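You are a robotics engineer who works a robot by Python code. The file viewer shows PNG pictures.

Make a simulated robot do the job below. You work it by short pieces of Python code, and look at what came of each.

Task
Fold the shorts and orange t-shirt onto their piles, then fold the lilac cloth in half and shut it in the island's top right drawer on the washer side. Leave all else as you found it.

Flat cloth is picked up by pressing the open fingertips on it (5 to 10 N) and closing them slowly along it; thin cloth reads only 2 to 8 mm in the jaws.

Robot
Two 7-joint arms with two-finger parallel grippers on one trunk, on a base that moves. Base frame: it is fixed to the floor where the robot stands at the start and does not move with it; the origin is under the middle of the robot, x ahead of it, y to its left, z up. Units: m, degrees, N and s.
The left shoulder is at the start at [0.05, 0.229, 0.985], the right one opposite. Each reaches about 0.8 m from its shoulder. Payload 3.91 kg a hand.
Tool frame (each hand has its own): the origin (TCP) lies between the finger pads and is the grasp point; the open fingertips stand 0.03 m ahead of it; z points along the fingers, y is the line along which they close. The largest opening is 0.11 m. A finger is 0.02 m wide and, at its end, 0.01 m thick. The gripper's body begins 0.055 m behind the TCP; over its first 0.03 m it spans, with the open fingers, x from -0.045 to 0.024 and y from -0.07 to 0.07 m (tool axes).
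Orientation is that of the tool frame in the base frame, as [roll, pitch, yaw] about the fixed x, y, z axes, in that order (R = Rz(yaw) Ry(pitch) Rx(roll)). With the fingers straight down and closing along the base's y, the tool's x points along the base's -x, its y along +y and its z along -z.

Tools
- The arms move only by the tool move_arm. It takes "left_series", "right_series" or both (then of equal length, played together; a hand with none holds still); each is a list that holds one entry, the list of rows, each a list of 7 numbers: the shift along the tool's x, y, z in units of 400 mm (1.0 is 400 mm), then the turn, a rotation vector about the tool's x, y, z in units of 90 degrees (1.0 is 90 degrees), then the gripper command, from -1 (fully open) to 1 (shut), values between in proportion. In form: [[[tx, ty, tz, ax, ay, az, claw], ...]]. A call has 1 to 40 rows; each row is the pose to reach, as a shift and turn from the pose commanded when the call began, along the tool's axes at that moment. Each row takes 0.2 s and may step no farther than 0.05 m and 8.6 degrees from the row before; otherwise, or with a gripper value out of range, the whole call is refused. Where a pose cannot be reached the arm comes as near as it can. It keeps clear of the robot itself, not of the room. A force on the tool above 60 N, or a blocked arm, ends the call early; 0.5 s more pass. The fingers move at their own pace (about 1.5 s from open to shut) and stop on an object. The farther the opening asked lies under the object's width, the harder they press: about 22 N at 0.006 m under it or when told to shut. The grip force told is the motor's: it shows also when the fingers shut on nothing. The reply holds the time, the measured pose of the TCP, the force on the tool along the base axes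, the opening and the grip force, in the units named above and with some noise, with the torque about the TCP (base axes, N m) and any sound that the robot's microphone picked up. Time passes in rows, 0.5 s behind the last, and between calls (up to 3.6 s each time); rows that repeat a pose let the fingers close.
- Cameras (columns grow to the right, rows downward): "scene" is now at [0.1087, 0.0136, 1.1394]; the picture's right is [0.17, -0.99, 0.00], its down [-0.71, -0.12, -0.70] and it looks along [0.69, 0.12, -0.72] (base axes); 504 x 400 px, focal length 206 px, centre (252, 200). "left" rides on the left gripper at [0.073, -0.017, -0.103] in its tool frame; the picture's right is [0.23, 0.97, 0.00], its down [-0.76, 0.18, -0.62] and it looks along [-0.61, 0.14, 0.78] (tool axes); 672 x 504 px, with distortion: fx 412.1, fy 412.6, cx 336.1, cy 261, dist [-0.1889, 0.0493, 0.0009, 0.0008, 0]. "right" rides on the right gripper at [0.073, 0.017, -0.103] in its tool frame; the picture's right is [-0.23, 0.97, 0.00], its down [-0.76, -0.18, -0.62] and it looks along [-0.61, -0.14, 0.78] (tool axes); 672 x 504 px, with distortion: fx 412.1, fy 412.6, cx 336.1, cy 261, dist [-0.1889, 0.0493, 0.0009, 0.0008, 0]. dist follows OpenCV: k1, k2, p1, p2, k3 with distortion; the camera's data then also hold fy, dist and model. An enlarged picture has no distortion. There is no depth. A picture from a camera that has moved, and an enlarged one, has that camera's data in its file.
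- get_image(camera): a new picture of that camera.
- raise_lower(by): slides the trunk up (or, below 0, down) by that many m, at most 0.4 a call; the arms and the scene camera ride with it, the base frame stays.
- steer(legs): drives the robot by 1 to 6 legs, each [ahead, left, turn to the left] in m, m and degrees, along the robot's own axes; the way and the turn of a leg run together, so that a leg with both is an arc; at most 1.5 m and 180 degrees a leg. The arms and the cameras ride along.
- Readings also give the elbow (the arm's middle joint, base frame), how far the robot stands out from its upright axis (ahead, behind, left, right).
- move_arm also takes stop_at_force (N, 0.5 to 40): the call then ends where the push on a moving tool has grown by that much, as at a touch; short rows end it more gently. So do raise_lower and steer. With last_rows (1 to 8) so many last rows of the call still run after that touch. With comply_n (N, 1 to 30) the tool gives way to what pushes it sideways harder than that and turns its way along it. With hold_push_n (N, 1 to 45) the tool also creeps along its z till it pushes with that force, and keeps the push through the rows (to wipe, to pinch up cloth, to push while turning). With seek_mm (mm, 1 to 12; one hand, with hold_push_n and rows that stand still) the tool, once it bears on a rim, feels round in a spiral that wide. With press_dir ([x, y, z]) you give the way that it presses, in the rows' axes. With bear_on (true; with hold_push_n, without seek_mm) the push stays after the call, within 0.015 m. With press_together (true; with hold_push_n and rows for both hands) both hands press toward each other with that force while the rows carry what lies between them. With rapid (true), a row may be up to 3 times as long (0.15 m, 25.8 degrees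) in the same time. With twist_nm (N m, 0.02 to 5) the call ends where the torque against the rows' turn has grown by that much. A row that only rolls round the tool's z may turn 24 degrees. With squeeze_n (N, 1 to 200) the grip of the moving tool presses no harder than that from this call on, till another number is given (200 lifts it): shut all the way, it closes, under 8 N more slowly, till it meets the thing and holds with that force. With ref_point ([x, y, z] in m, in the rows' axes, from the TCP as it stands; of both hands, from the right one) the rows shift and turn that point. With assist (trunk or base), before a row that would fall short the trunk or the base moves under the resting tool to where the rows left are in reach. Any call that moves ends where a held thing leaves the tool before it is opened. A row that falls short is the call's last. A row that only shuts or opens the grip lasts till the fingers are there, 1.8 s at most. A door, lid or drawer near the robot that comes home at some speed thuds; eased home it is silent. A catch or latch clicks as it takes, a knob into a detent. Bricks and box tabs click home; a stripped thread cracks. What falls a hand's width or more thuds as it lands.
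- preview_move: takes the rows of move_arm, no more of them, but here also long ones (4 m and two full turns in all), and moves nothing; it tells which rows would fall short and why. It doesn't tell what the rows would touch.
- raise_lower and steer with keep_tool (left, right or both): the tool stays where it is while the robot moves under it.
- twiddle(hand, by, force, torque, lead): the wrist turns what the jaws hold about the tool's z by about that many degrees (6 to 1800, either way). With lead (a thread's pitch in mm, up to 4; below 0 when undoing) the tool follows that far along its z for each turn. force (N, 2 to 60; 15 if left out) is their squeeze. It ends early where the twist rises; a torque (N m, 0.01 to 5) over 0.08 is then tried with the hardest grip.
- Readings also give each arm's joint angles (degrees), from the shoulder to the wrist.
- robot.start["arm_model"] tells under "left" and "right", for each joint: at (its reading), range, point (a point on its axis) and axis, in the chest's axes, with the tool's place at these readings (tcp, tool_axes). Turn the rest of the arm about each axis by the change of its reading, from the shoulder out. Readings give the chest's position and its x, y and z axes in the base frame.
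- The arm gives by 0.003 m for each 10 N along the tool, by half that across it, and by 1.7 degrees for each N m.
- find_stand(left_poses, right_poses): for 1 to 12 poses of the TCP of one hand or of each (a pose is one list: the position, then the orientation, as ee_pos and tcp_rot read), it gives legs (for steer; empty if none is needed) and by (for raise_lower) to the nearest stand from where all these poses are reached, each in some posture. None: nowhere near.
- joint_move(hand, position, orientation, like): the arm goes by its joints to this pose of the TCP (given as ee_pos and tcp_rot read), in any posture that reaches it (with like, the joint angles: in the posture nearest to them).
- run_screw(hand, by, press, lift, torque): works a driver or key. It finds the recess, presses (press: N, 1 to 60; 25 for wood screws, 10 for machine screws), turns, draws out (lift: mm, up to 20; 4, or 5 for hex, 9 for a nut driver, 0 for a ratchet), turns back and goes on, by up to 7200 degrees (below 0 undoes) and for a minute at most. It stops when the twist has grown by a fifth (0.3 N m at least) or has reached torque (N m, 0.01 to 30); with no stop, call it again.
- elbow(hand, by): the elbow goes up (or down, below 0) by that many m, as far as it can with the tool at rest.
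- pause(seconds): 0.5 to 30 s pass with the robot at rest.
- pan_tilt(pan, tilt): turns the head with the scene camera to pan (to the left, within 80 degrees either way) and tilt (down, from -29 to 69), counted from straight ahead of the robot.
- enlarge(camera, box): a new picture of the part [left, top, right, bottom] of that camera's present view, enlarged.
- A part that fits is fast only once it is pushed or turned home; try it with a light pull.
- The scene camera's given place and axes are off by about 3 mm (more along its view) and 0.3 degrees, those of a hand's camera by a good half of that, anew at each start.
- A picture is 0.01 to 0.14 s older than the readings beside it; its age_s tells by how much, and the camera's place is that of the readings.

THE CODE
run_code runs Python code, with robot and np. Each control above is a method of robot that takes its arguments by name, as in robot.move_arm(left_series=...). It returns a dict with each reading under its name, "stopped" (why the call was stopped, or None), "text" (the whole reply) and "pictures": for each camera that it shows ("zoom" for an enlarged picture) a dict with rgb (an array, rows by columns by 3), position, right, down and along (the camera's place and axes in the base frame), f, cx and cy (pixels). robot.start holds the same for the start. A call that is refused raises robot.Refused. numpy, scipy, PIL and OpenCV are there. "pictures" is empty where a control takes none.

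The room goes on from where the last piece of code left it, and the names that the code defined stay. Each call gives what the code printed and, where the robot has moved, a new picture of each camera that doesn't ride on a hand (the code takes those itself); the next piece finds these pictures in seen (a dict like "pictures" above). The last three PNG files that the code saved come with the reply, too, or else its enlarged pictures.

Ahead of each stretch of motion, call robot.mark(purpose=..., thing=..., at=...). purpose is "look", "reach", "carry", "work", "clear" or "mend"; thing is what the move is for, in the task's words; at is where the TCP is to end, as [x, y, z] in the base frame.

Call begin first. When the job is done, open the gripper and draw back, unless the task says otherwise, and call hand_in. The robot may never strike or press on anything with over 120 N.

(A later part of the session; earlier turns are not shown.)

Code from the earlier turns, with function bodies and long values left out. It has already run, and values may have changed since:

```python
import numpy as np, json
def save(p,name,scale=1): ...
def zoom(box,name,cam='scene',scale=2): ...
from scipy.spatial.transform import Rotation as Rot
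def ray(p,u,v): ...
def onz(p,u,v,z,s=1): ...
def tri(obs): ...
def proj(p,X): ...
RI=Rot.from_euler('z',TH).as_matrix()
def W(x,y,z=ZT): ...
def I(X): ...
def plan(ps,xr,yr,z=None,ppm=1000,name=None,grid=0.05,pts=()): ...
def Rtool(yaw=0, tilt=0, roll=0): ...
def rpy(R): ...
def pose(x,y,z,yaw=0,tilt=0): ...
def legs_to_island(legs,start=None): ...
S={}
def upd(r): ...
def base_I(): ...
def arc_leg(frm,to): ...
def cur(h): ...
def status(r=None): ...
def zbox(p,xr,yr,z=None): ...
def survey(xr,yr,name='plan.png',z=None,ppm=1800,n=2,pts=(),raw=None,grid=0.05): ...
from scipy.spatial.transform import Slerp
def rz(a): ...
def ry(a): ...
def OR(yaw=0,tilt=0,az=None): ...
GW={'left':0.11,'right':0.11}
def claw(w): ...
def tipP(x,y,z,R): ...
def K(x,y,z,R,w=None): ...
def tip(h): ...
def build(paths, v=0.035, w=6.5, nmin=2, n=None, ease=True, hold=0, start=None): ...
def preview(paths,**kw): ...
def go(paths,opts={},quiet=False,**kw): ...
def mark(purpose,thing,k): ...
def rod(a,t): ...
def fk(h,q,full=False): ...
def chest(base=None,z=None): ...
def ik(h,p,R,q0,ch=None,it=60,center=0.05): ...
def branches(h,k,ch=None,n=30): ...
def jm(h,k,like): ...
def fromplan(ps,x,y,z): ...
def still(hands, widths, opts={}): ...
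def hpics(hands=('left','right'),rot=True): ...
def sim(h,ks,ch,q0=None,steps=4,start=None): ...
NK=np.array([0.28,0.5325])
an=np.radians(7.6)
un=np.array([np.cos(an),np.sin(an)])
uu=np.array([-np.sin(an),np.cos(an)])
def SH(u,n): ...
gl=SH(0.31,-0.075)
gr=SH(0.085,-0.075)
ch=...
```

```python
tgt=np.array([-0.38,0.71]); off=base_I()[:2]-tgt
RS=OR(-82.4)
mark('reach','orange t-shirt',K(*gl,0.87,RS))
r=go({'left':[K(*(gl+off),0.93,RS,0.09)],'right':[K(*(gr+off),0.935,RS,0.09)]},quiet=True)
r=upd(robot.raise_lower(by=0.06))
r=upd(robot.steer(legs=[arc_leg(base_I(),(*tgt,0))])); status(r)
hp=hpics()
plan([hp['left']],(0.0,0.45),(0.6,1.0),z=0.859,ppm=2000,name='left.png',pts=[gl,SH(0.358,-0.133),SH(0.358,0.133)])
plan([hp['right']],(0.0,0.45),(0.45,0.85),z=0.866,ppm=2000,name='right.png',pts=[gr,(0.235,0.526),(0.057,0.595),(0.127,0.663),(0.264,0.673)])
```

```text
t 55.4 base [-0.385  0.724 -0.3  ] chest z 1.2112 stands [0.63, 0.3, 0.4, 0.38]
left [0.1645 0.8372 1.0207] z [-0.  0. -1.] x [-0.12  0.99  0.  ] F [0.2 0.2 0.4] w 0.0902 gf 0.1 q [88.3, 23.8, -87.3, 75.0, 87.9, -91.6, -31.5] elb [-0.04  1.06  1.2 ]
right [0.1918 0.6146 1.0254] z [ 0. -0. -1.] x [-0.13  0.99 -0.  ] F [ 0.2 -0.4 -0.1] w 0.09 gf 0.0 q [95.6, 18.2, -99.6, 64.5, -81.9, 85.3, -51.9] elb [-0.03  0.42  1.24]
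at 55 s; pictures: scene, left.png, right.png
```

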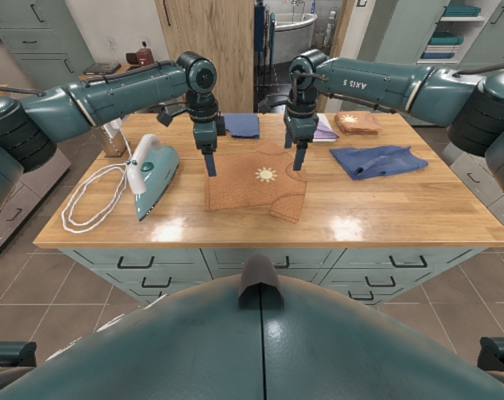

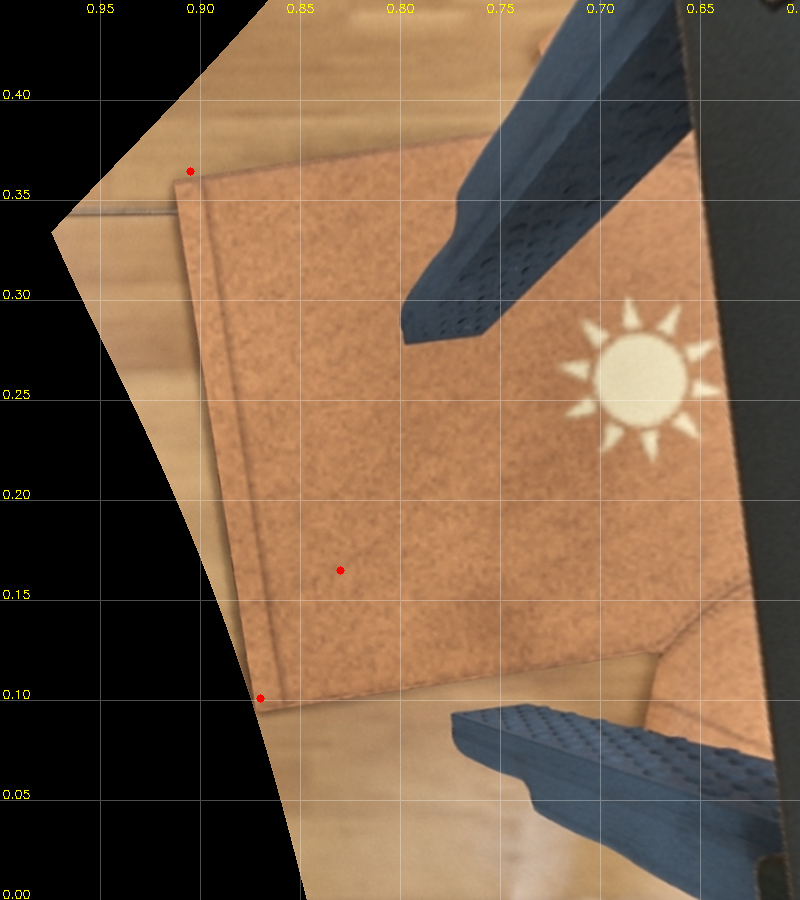

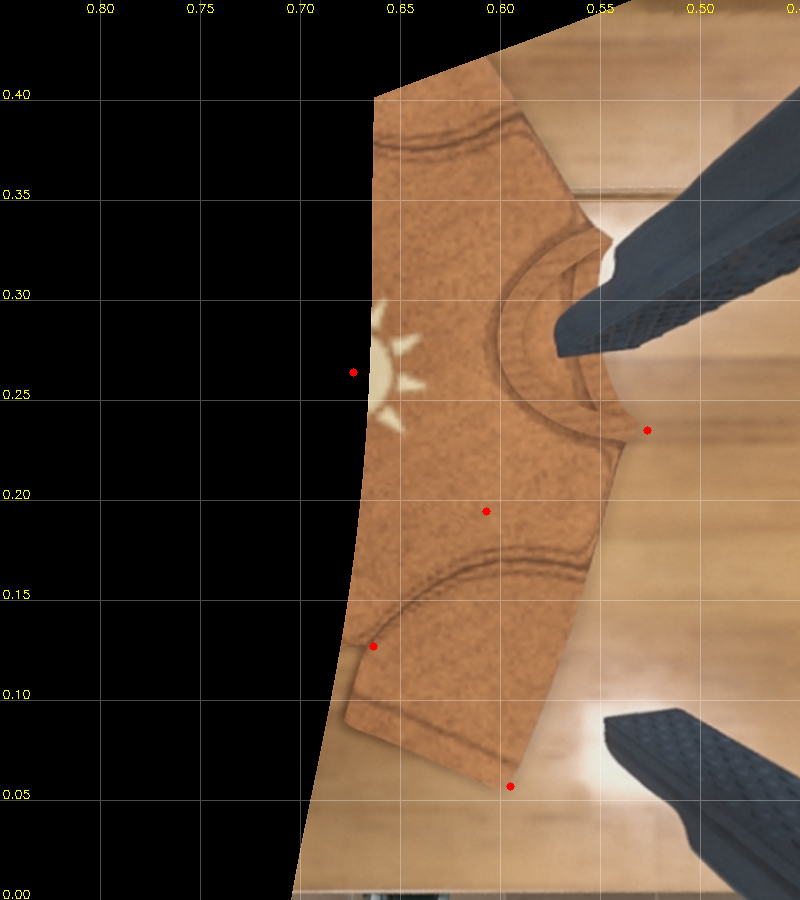

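```python
def pinch(hands,push=8,n=12,settle=5):
    w0=GW[hands[0]]
    ws=[w0]*settle+list(np.linspace(w0,0,n+1)[1:])+[0,0]
    ser={h+'_series':[[[0.0003/0.4*(i%2),0,0,0,0,0,claw(w)] for i,w in enumerate(ws)]] for h in hands}
    r=upd(robot.move_arm(**ser,hold_push_n=push))
    for h in hands: GW[h]=0
    return r
kl=K(*(gl+[-0.003,0.004]),0.864,RS); kr=K(*(gr+[0.001,0.003]),0.871,RS)
mark('reach','orange t-shirt',kl)
r=go({'left':[kl],'right':[kr]},v=0.025,quiet=True)
mark('work','orange t-shirt',kl)
r=pinch(('left','right')); status(r)
hp=hpics()
z=zoom([190,130,320,235],'z1.png')
```

```text
t 67.7 base [-0.385  0.724 -0.3  ] chest z 1.2102 stands [0.63, 0.3, 0.39, 0.36]
left [0.1619 0.8342 0.8869] z [ 0.01 -0.01 -1.  ] x [-0.13  0.99 -0.01] F [1.5 0.3 7.9] w 0.0064 gf 5.9 q [75.9, 21.4, -92.0, 69.9, 79.9, -78.2, -32.6] elb [-0.04  1.05  1.14]
right [0.1953 0.6116 0.896 ] z [ 0.01  0.   -1.  ] x [-0.13  0.99 -0.  ] F [-0.2  0.1  8.1] w 0.0073 gf 10.8 q [83.0, 15.3, -103.1, 57.5, -87.9, 73.4, -54.9] elb [-0.03  0.43  1.17]
at 68 s; pictures: scene, left.png, right.png, z1.png
```

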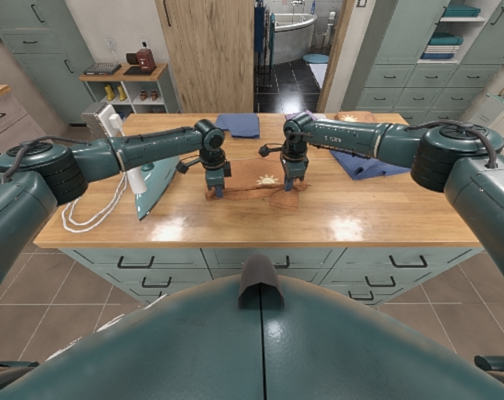

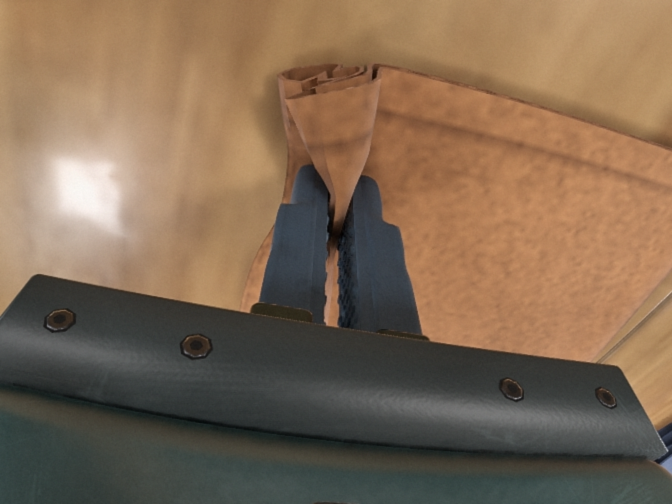

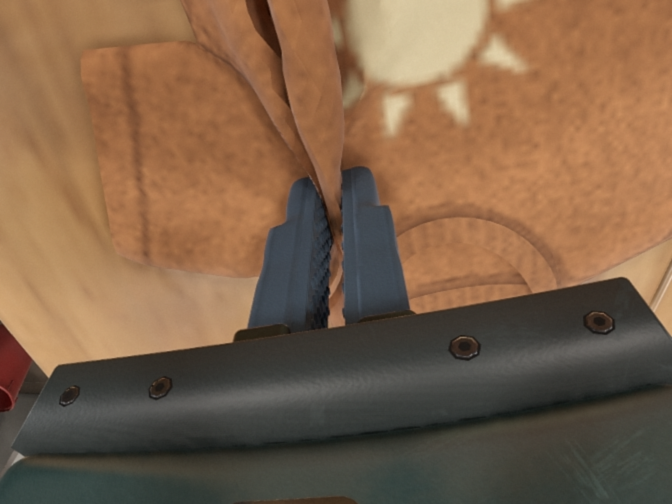

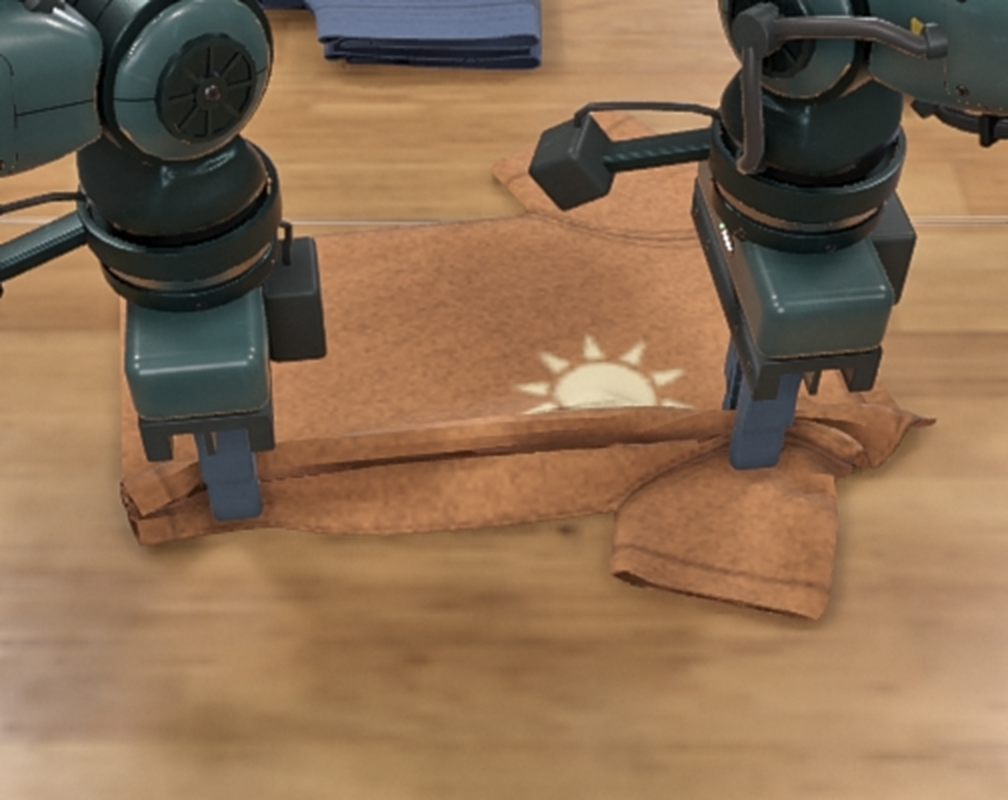

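```python
z=zoom([255,45,415,200],'z1.png',cam='left',scale=1.5)
z=zoom([240,60,420,260],'z2.png',cam='right',scale=1.5)
z=zoom([198,175,250,210],'z3.png')
```

```text
at 68 s; pictures: z1.png, z2.png, z3.png
```

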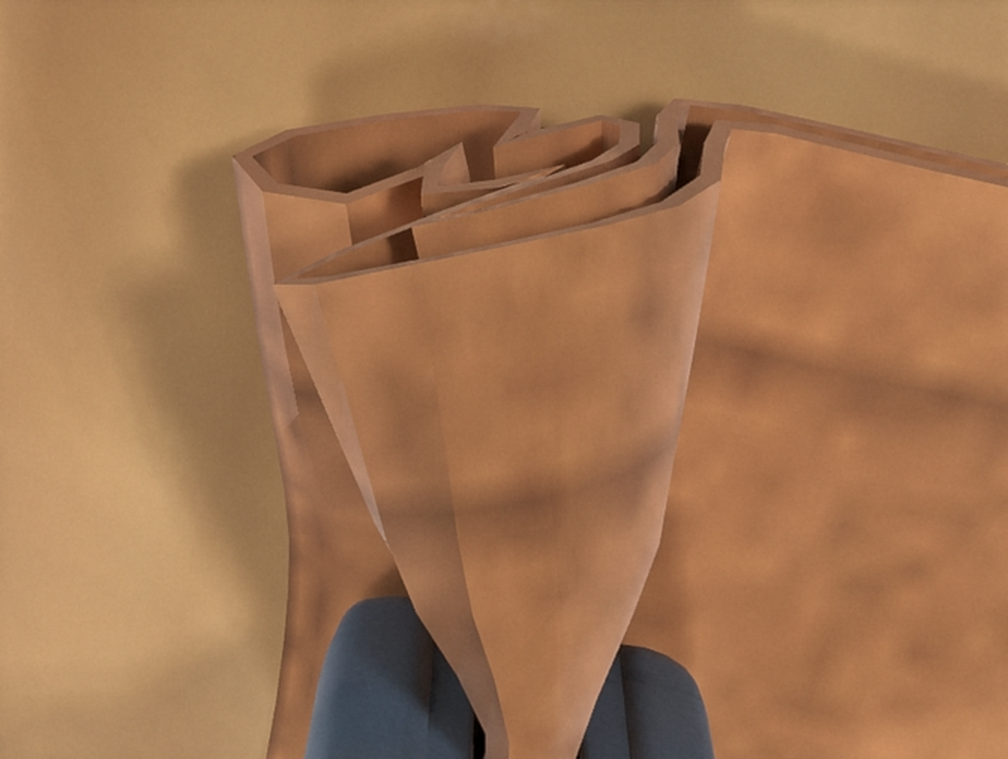

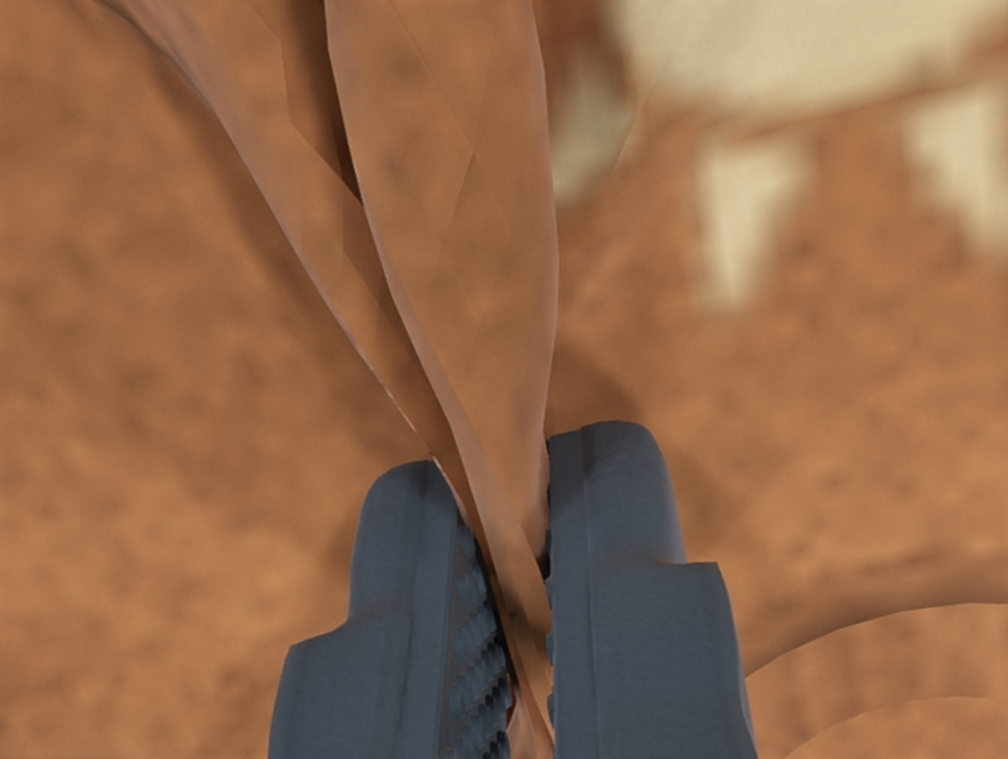

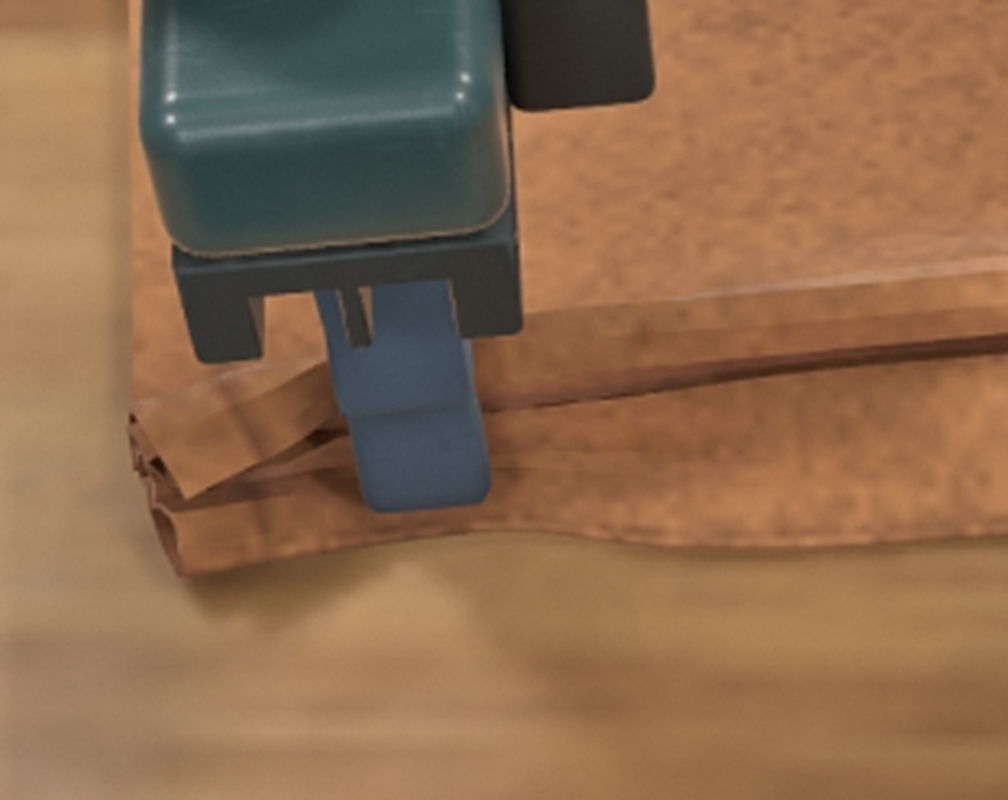

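```python
Ra=OR(-87,12,0)
p={'left':[K(0.17,0.834,0.92,RS),K(0.19,0.835,0.975,Ra)],'right':[K(0.2,0.611,0.927,RS),K(0.205,0.610,0.982,Ra)]}
mark('work','orange t-shirt',p['left'][-1])
r=go(p,v=0.022)
hp=hpics()
z=zoom([190,110,320,215],'z1.png')
```

```text
t 69.6 base [-0.385  0.724 -0.3  ] chest z 1.2109 stands [0.63, 0.3, 0.4, 0.4]
left [0.1844 0.8345 0.9992] z [ 0.2   0.01 -0.98] x [-0.06  1.   -0.01] F [-0.1 -0.4 -0.2] w 0.0062 gf 4.7 q [86.4, 25.3, -89.2, 80.1, 77.3, -82.4, -31.1] elb [-0.04  1.07  1.19]
right [0.1997 0.609  1.0075] z [ 0.2   0.   -0.98] x [-0.06  1.   -0.01] F [ 0.   0.3 -0.1] w 0.007 gf 10.6 q [94.9, 23.3, -101.2, 75.5, -92.4, 75.1, -40.4] elb [-0.04  0.39  1.23]
at 71 s; pictures: scene, left.png, right.png, z1.png
```

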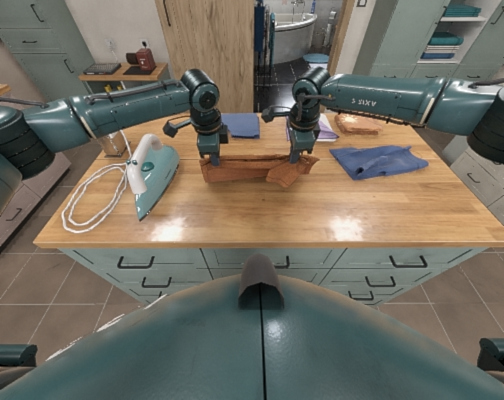

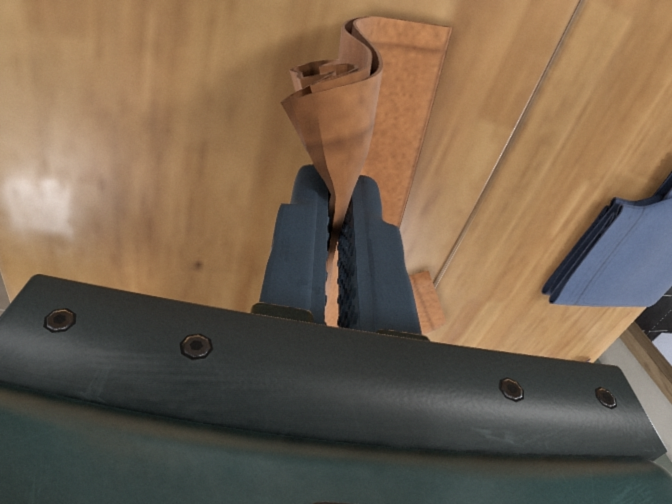

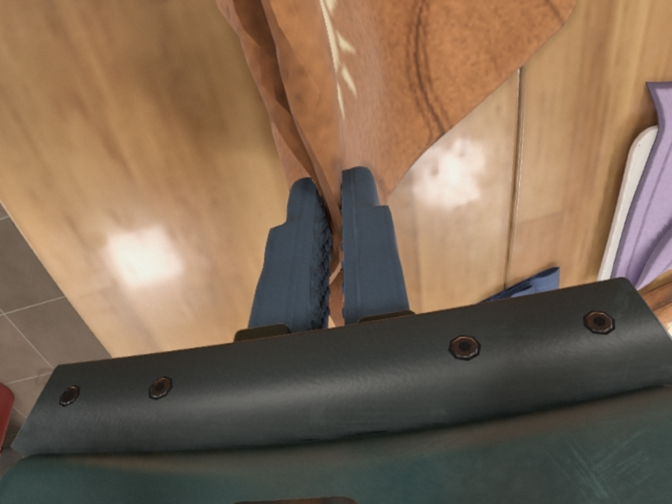

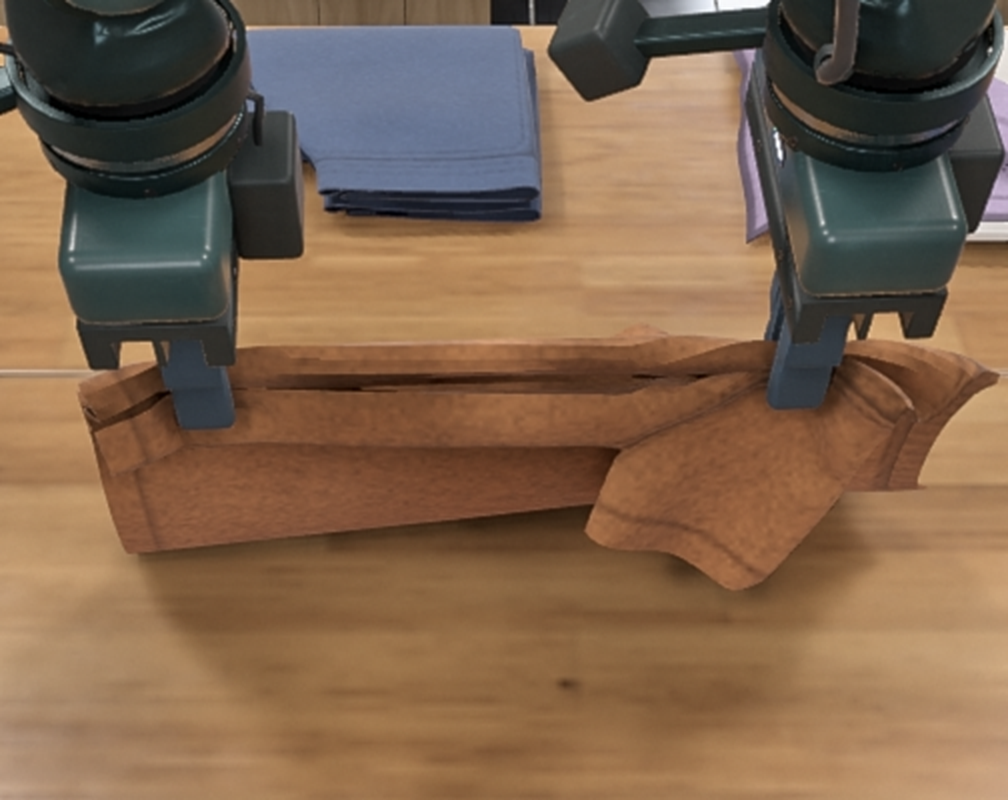

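```python
zz=robot.enlarge(camera='scene',box=[190,110,320,215])['pictures']['zoom']
o,d=ray(zz,735/2,590/2); oi=I(o); di=RI.T@d; print('sleeve tip at X=0.195:',oi+di*(0.195-oi[0])/di[0])
p={'left':[K(0.16,0.835,0.94,OR(-89,22,0)),K(0.105,0.835,0.897,OR(-90,35,0)),K(0.058,0.835,0.870,OR(-90,42,0))],
   'right':[K(0.167,0.609,0.947,OR(-89,22,0)),K(0.11,0.609,0.904,OR(-90,35,0)),K(0.062,0.609,0.877,OR(-90,42,0))]}
r=preview(p,v=0.018)
if 'every row' in r['text']:
    mark('work','orange t-shirt',p['left'][-1])
    r=go(p,v=0.018)
    hp=hpics()
    z=zoom([175,150,335,260],'z1.png')
```

```text
sleeve tip at X=0.195: [0.195  0.6132 0.8621]
13 rows; every row is in reach
t 73.7 base [-0.385  0.724 -0.3  ] chest z 1.2114 stands [0.45, 0.3, 0.47, 0.46]
left [0.0378 0.8357 0.8919] z [ 0.67  0.   -0.74] x [0.01 1.   0.01] F [ 0.3 -0.6  0.4] w 0.0062 gf 4.9 q [69.4, 37.2, -107.0, 123.9, 16.8, -81.9, 11.3] elb [-0.09  1.12  1.12]
right [0.0422 0.6096 0.8988] z [ 0.67 -0.   -0.74] x [-0.    1.   -0.01] F [0.4 0.7 0.7] w 0.0068 gf 9.9 q [81.5, 34.0, -118.4, 124.0, -158.9, 78.0, 19.9] elb [-0.07  0.34  1.16]
at 74 s; pictures: scene, left.png, right.png, z1.png
```

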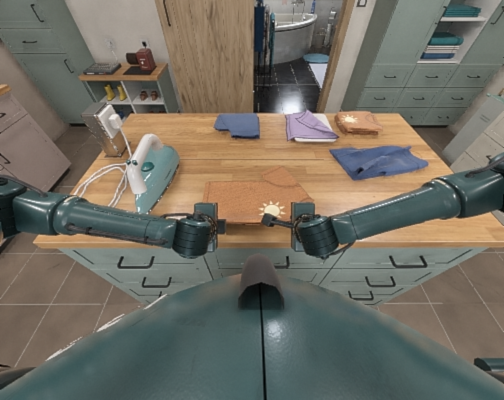

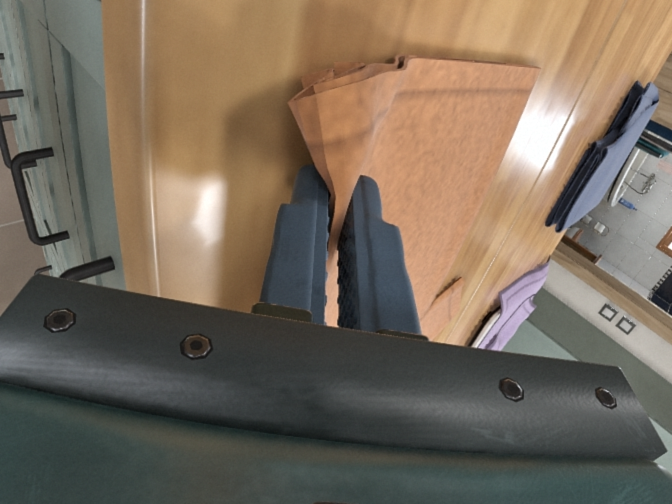

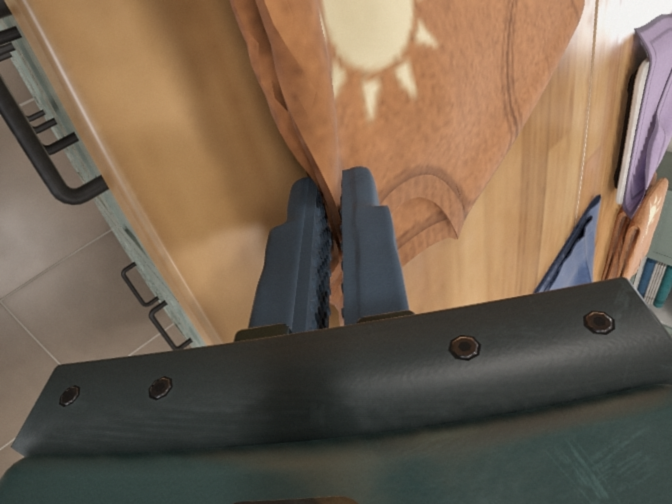

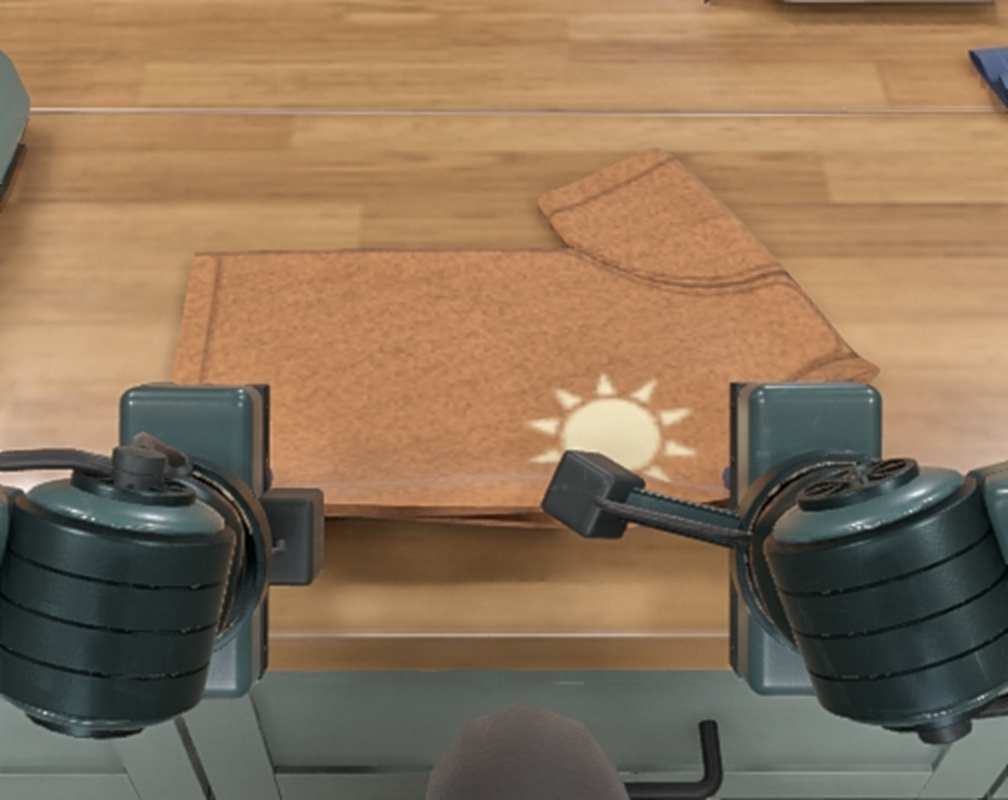

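```python
def release_path(h,w,back=0.05,lower_fixed=True,Rend=None):
    p,R=cur(h); y=R[:,1]*np.sign(R[2,1]); w0=S[h+'_gripper_width']
    p1=p+(y*(w-w0)/2 if lower_fixed else 0)
    return [(p1,R,w),(p1-back*R[:,2],R if Rend is None else Rend,w)]
for h in GW: GW[h]=S[h+'_gripper_width']
p={h:release_path(h,0.03,0.045,Rend=OR(-90,38,0)) for h in('left','right')}
r=preview(p,v=0.012)
if 'every row' in r['text']:
    mark('clear','orange t-shirt',p['left'][-1])
    r=go({h:p[h][:1] for h in p},n=3,hold=1,quiet=True)
    r=go({h:p[h][1:] for h in p},v=0.015)
    hp=hpics()
    z=zoom([175,150,335,260],'z1.png')
```

```text
7 rows; every row is in reach
t 76.3 base [-0.385  0.724 -0.3  ] chest z 1.2113 stands [0.44, 0.3, 0.47, 0.46]
left [0.0165 0.8355 0.9336] z [ 0.61 -0.   -0.79] x [-0.  1. -0.] F [0.1 0.6 0. ] w 0.0299 gf 0.0 q [74.1, 38.7, -103.3, 131.2, 27.3, -86.8, 10.3] elb [-0.09  1.13  1.14]
right [0.0207 0.6095 0.9398] z [ 0.62 -0.   -0.79] x [0. 1. 0.] F [ 0.1 -0.7  0.5] w 0.0304 gf 0.1 q [86.1, 36.3, -114.2, 131.1, -148.6, 81.5, 17.6] elb [-0.07  0.33  1.19]
at 76 s; pictures: scene, left.png, right.png, z1.png
```

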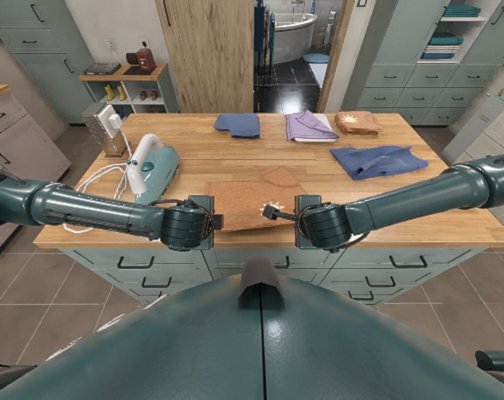

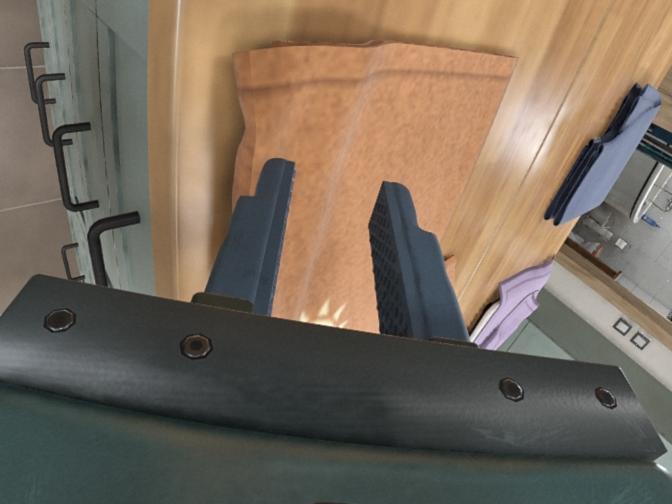

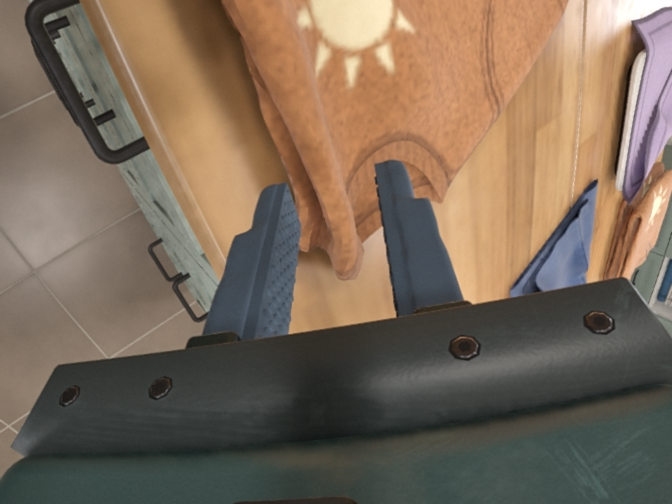

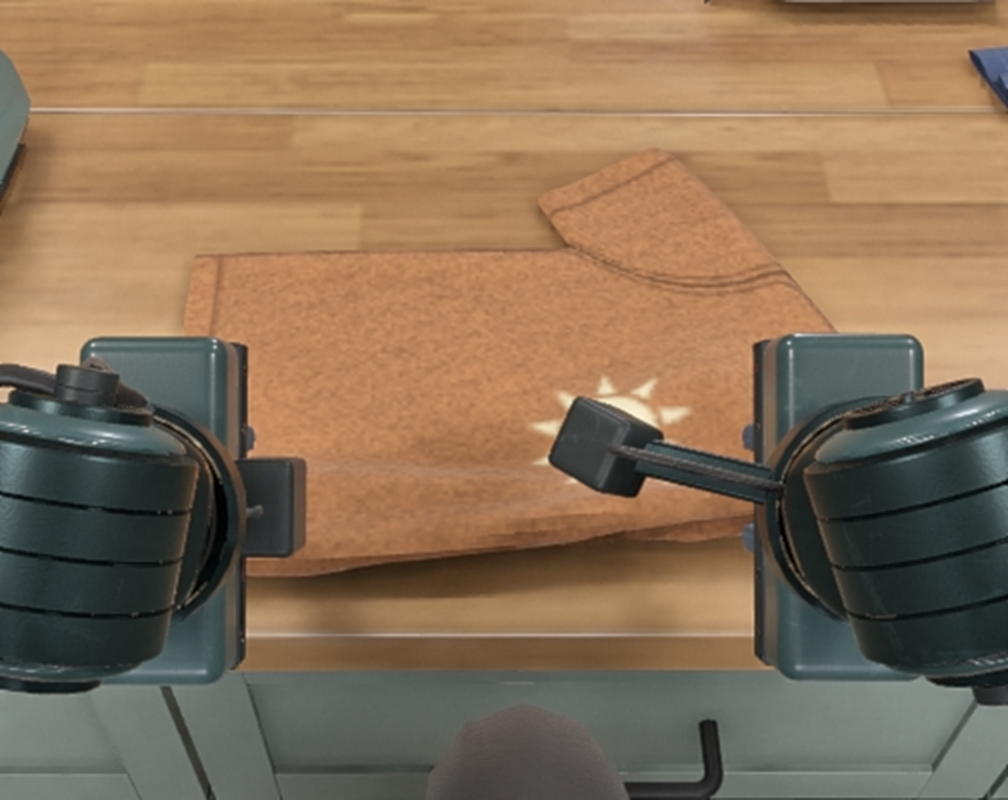

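```python
tgt=np.array([-0.318,0.722]); off=base_I()[:2]-tgt
RS=OR(-90)
mark('reach','orange t-shirt',K(0.175,0.835,0.87,RS))
r=go({'left':[K(0.175+off[0],0.835,0.975,RS,0.07)],'right':[K(0.178+off[0],0.61,0.98,RS,0.07)]},quiet=True)
r=upd(robot.steer(legs=[arc_leg(base_I(),(*tgt,0))]))
r=upd(robot.raise_lower(by=0.03)); status(r)
PT2=survey((-0.02,0.40),(0.48,0.95),z=0.861,ppm=2100)
hp=hpics()
```

```text
t 83.0 base [-0.326  0.723  0.2  ] chest z 1.2417 stands [0.55, 0.3, 0.43, 0.43]
left [0.1614 0.8351 1.034 ] z [ 0.  0. -1.] x [-0.01  1.    0.  ] F [0.1 0.4 0.2] w 0.0697 gf 0.2 q [85.6, 29.8, -87.1, 91.5, 86.1, -90.9, -28.0] elb [0.   1.09 1.22]
right [0.1657 0.611  1.0394] z [-0. -0. -1.] x [-0.  1. -0.] F [ 0.1 -0.3 -0.1] w 0.0702 gf 0.1 q [95.8, 29.0, -100.3, 90.4, -84.9, 82.7, -29.4] elb [0.   0.36 1.27]
at 83 s; pictures: scene, plan.png, left.png, right.png
```

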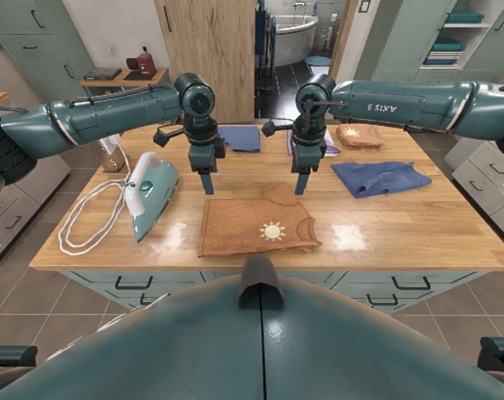

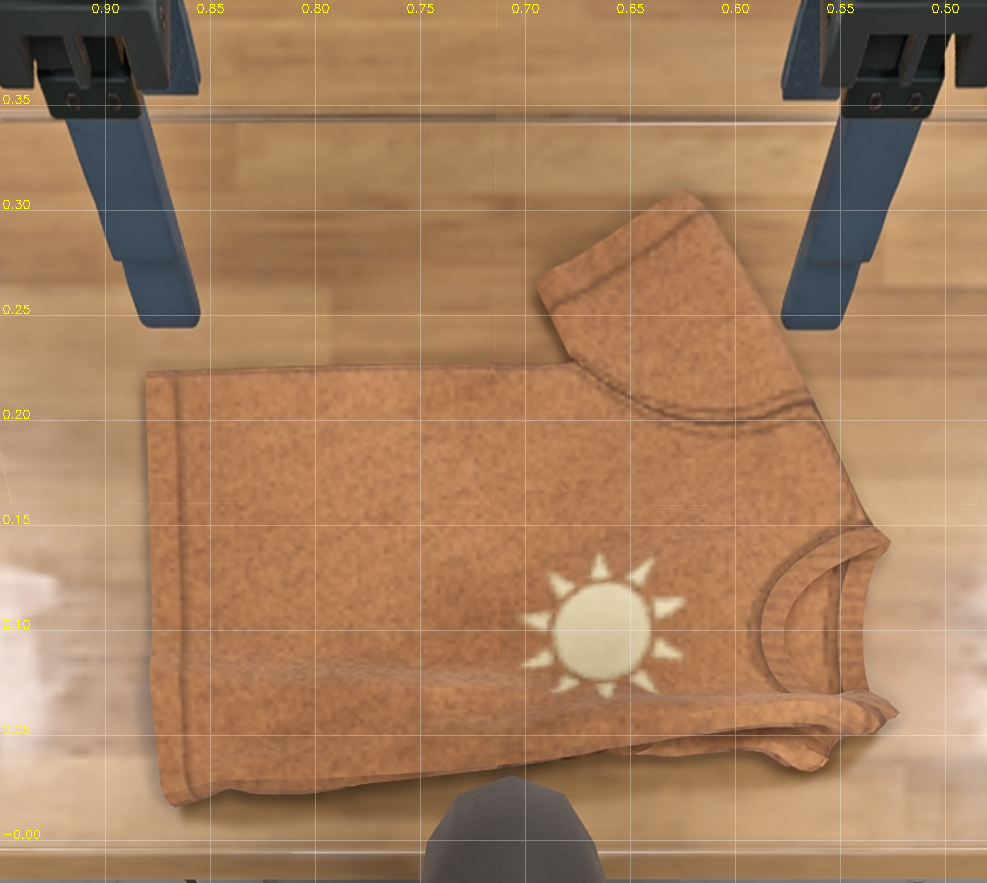

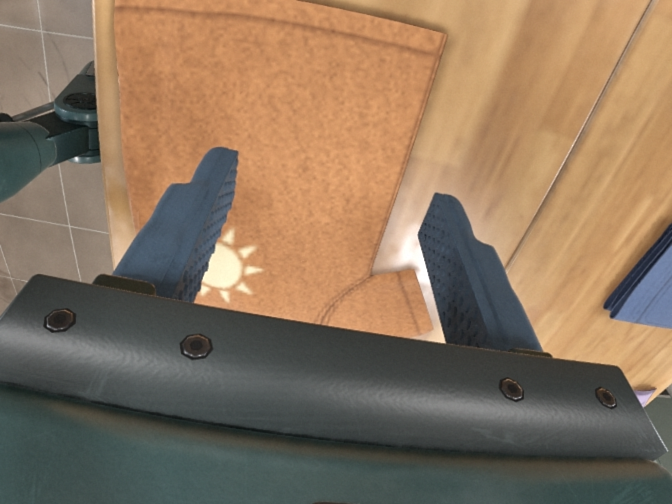

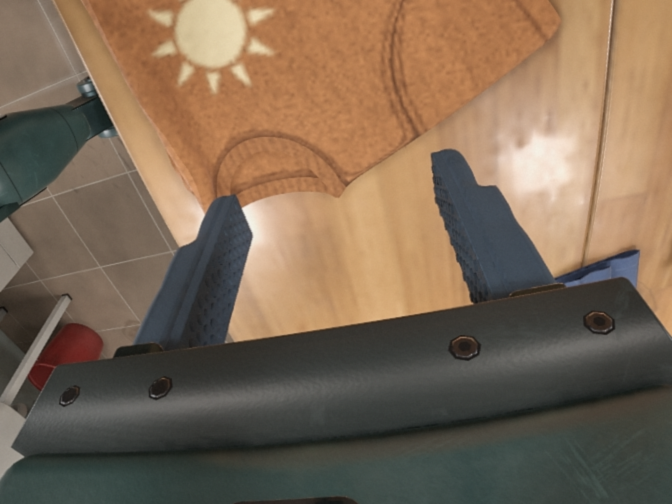

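```python
kl=K(0.169,0.835,0.864,RS,0.068); kr=K(0.178,0.606,0.872,OR(-90,-1,0),0.068)
mark('reach','orange t-shirt',kl)
M0={h:RI.T@np.array(S[h+'_moment']) for h in('left','right')}
r=go({'left':[kl],'right':[kr]},v=0.028,quiet=True,hold=1)
M0={h:RI.T@np.array(S[h+'_moment']) for h in('left','right')}
r=still(('left','right'),[0.068]*6,dict(hold_push_n=8)); status(r)
for h in M0: print(h,RI.T@np.array(S[h+'_moment'])-M0[h])
hp=hpics()
```

```text
t 86.0 base [-0.326  0.723  0.2  ] chest z 1.242 stands [0.56, 0.3, 0.41, 0.41]
left [0.1692 0.8349 0.8877] z [-0.  0. -1.] x [0. 1. 0.] F [-0.4  2.1  7.8] w 0.0669 gf 0.1 q [72.1, 25.5, -93.6, 80.4, 75.6, -76.7, -32.9] elb [-0.    1.07  1.15]
right [0.1784 0.6065 0.8963] z [-0.01  0.   -1.  ] x [0. 1. 0.] F [-0.1 -0.9  9.6] w 0.0673 gf 0.4 q [81.1, 24.4, -105.6, 78.7, -94.0, 69.9, -33.9] elb [0.01 0.38 1.19]
left [-0.003   0.1077 -0.01  ]
right [ 0.002  -0.1393 -0.02  ]
at 86 s; pictures: scene, left.png, right.png
```

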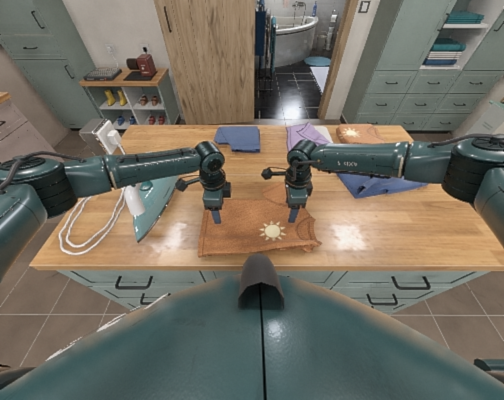

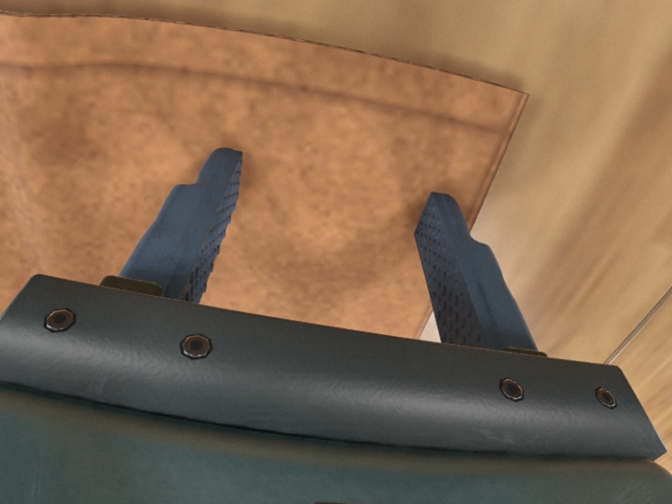

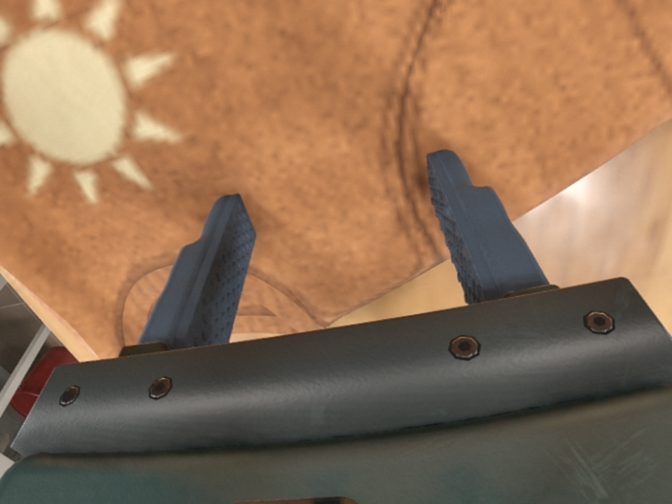

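```python
mark('work','orange t-shirt',kl)
r=pinch(('left','right'),n=7,settle=0); status(r)
z=zoom([185,170,335,270],'z2.png')
if min(S['left_gripper_width'],S['right_gripper_width'])>0.003:
    p={'left':[K(0.145,0.835,0.905,RS),K(0.09,0.835,0.95,OR(-90,-5,0)),K(0.035,0.834,0.968,OR(-90,-10,0))],
       'right':[K(0.153,0.607,0.92,RS),K(0.095,0.608,0.968,OR(-90,-5,0)),K(0.04,0.609,0.988,OR(-90,-10,0))]}
    mark('work','orange t-shirt',p['left'][-1])
    r=go(p,v=0.02)
    hp=hpics(('left',))
    z=zoom([165,170,345,290],'z1.png')
```

```text
t 90.2 base [-0.326  0.723  0.2  ] chest z 1.2419 stands [0.56, 0.3, 0.41, 0.41]
left [0.1695 0.8346 0.8876] z [ 0.   -0.01 -1.  ] x [ 0.    1.   -0.01] F [-0.7 -0.1  7.9] w 0.0051 gf 21.7 q [71.9, 25.7, -93.2, 80.6, 75.6, -76.3, -33.3] elb [-0.    1.07  1.15]
right [0.1782 0.6071 0.8963] z [-0.02  0.   -1.  ] x [-0.  1.  0.] F [-0.8 -0.2  9.4] w 0.0048 gf 21.9 q [80.9, 24.3, -105.4, 78.4, -93.6, 70.1, -34.3] elb [0.01 0.38 1.19]
t 92.9 base [-0.326  0.723  0.2  ] chest z 1.2418 stands [0.45, 0.3, 0.45, 0.46]
left [0.0397 0.8336 0.994 ] z [-0.17  0.01 -0.98] x [-0.01  1.    0.01] F [ 0.1 -0.   0.4] w 0.0051 gf 22.2 q [78.5, 36.0, -88.1, 111.8, 89.2, -91.8, -13.8] elb [-0.02  1.12  1.19]
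right [0.0457 0.6083 1.013 ] z [-0.17 -0.   -0.99] x [-0.  1.  0.] F [ 0.3  0.1 -0.4] w 0.0048 gf 22.0 q [91.7, 36.4, -99.9, 111.7, -82.3, 83.9, -15.8] elb [-0.02  0.33  1.25]
at 94 s; pictures: scene, z2.png, left.png, z1.png
```

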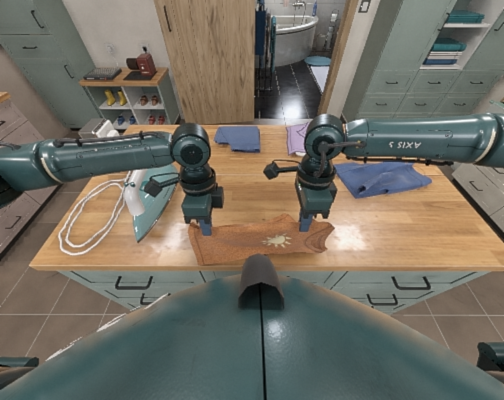

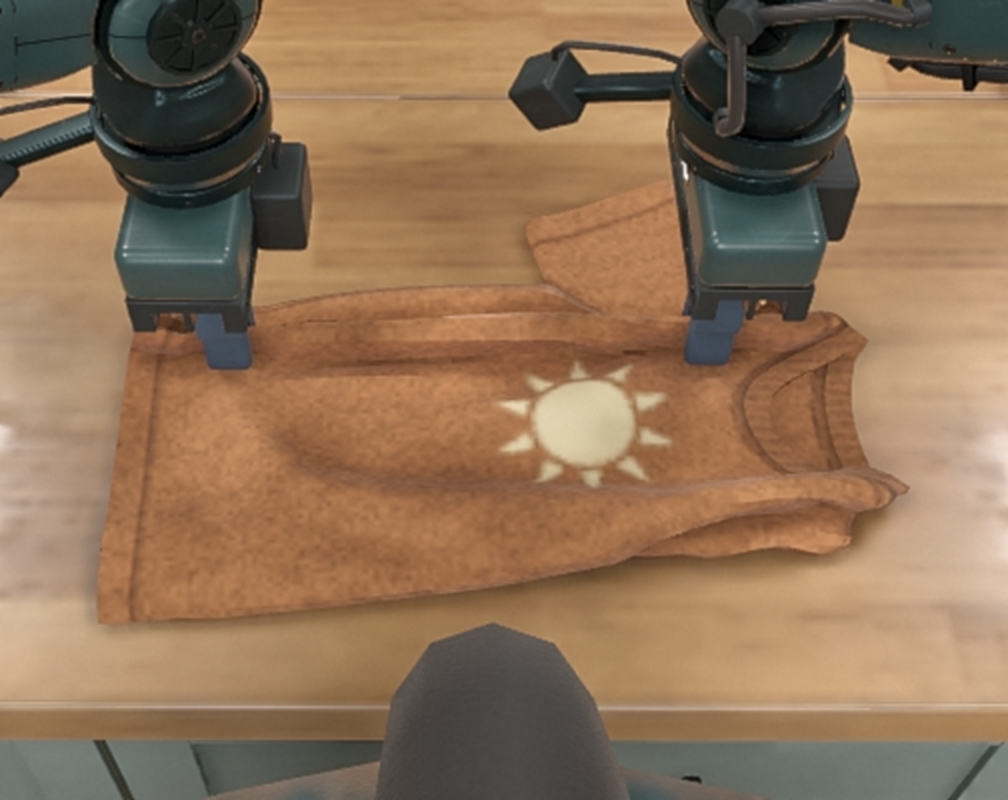

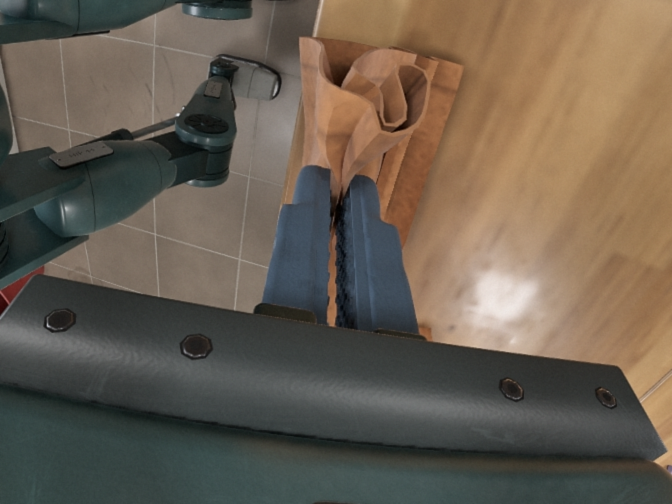

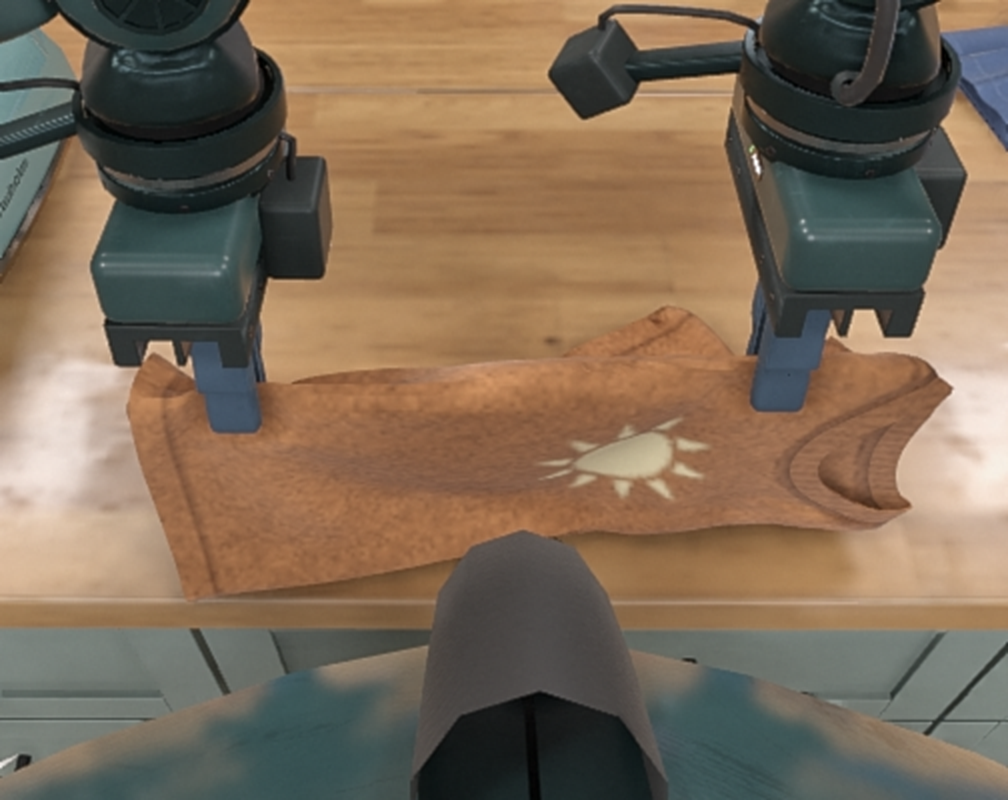

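```python
hp=hpics(('right',))
z=zoom([280,20,480,220],'z1.png',cam='left',scale=1.5)
z=zoom([250,195,320,250],'z2.png')
```

```text
at 94 s; pictures: right.png, z1.png, z2.png
```

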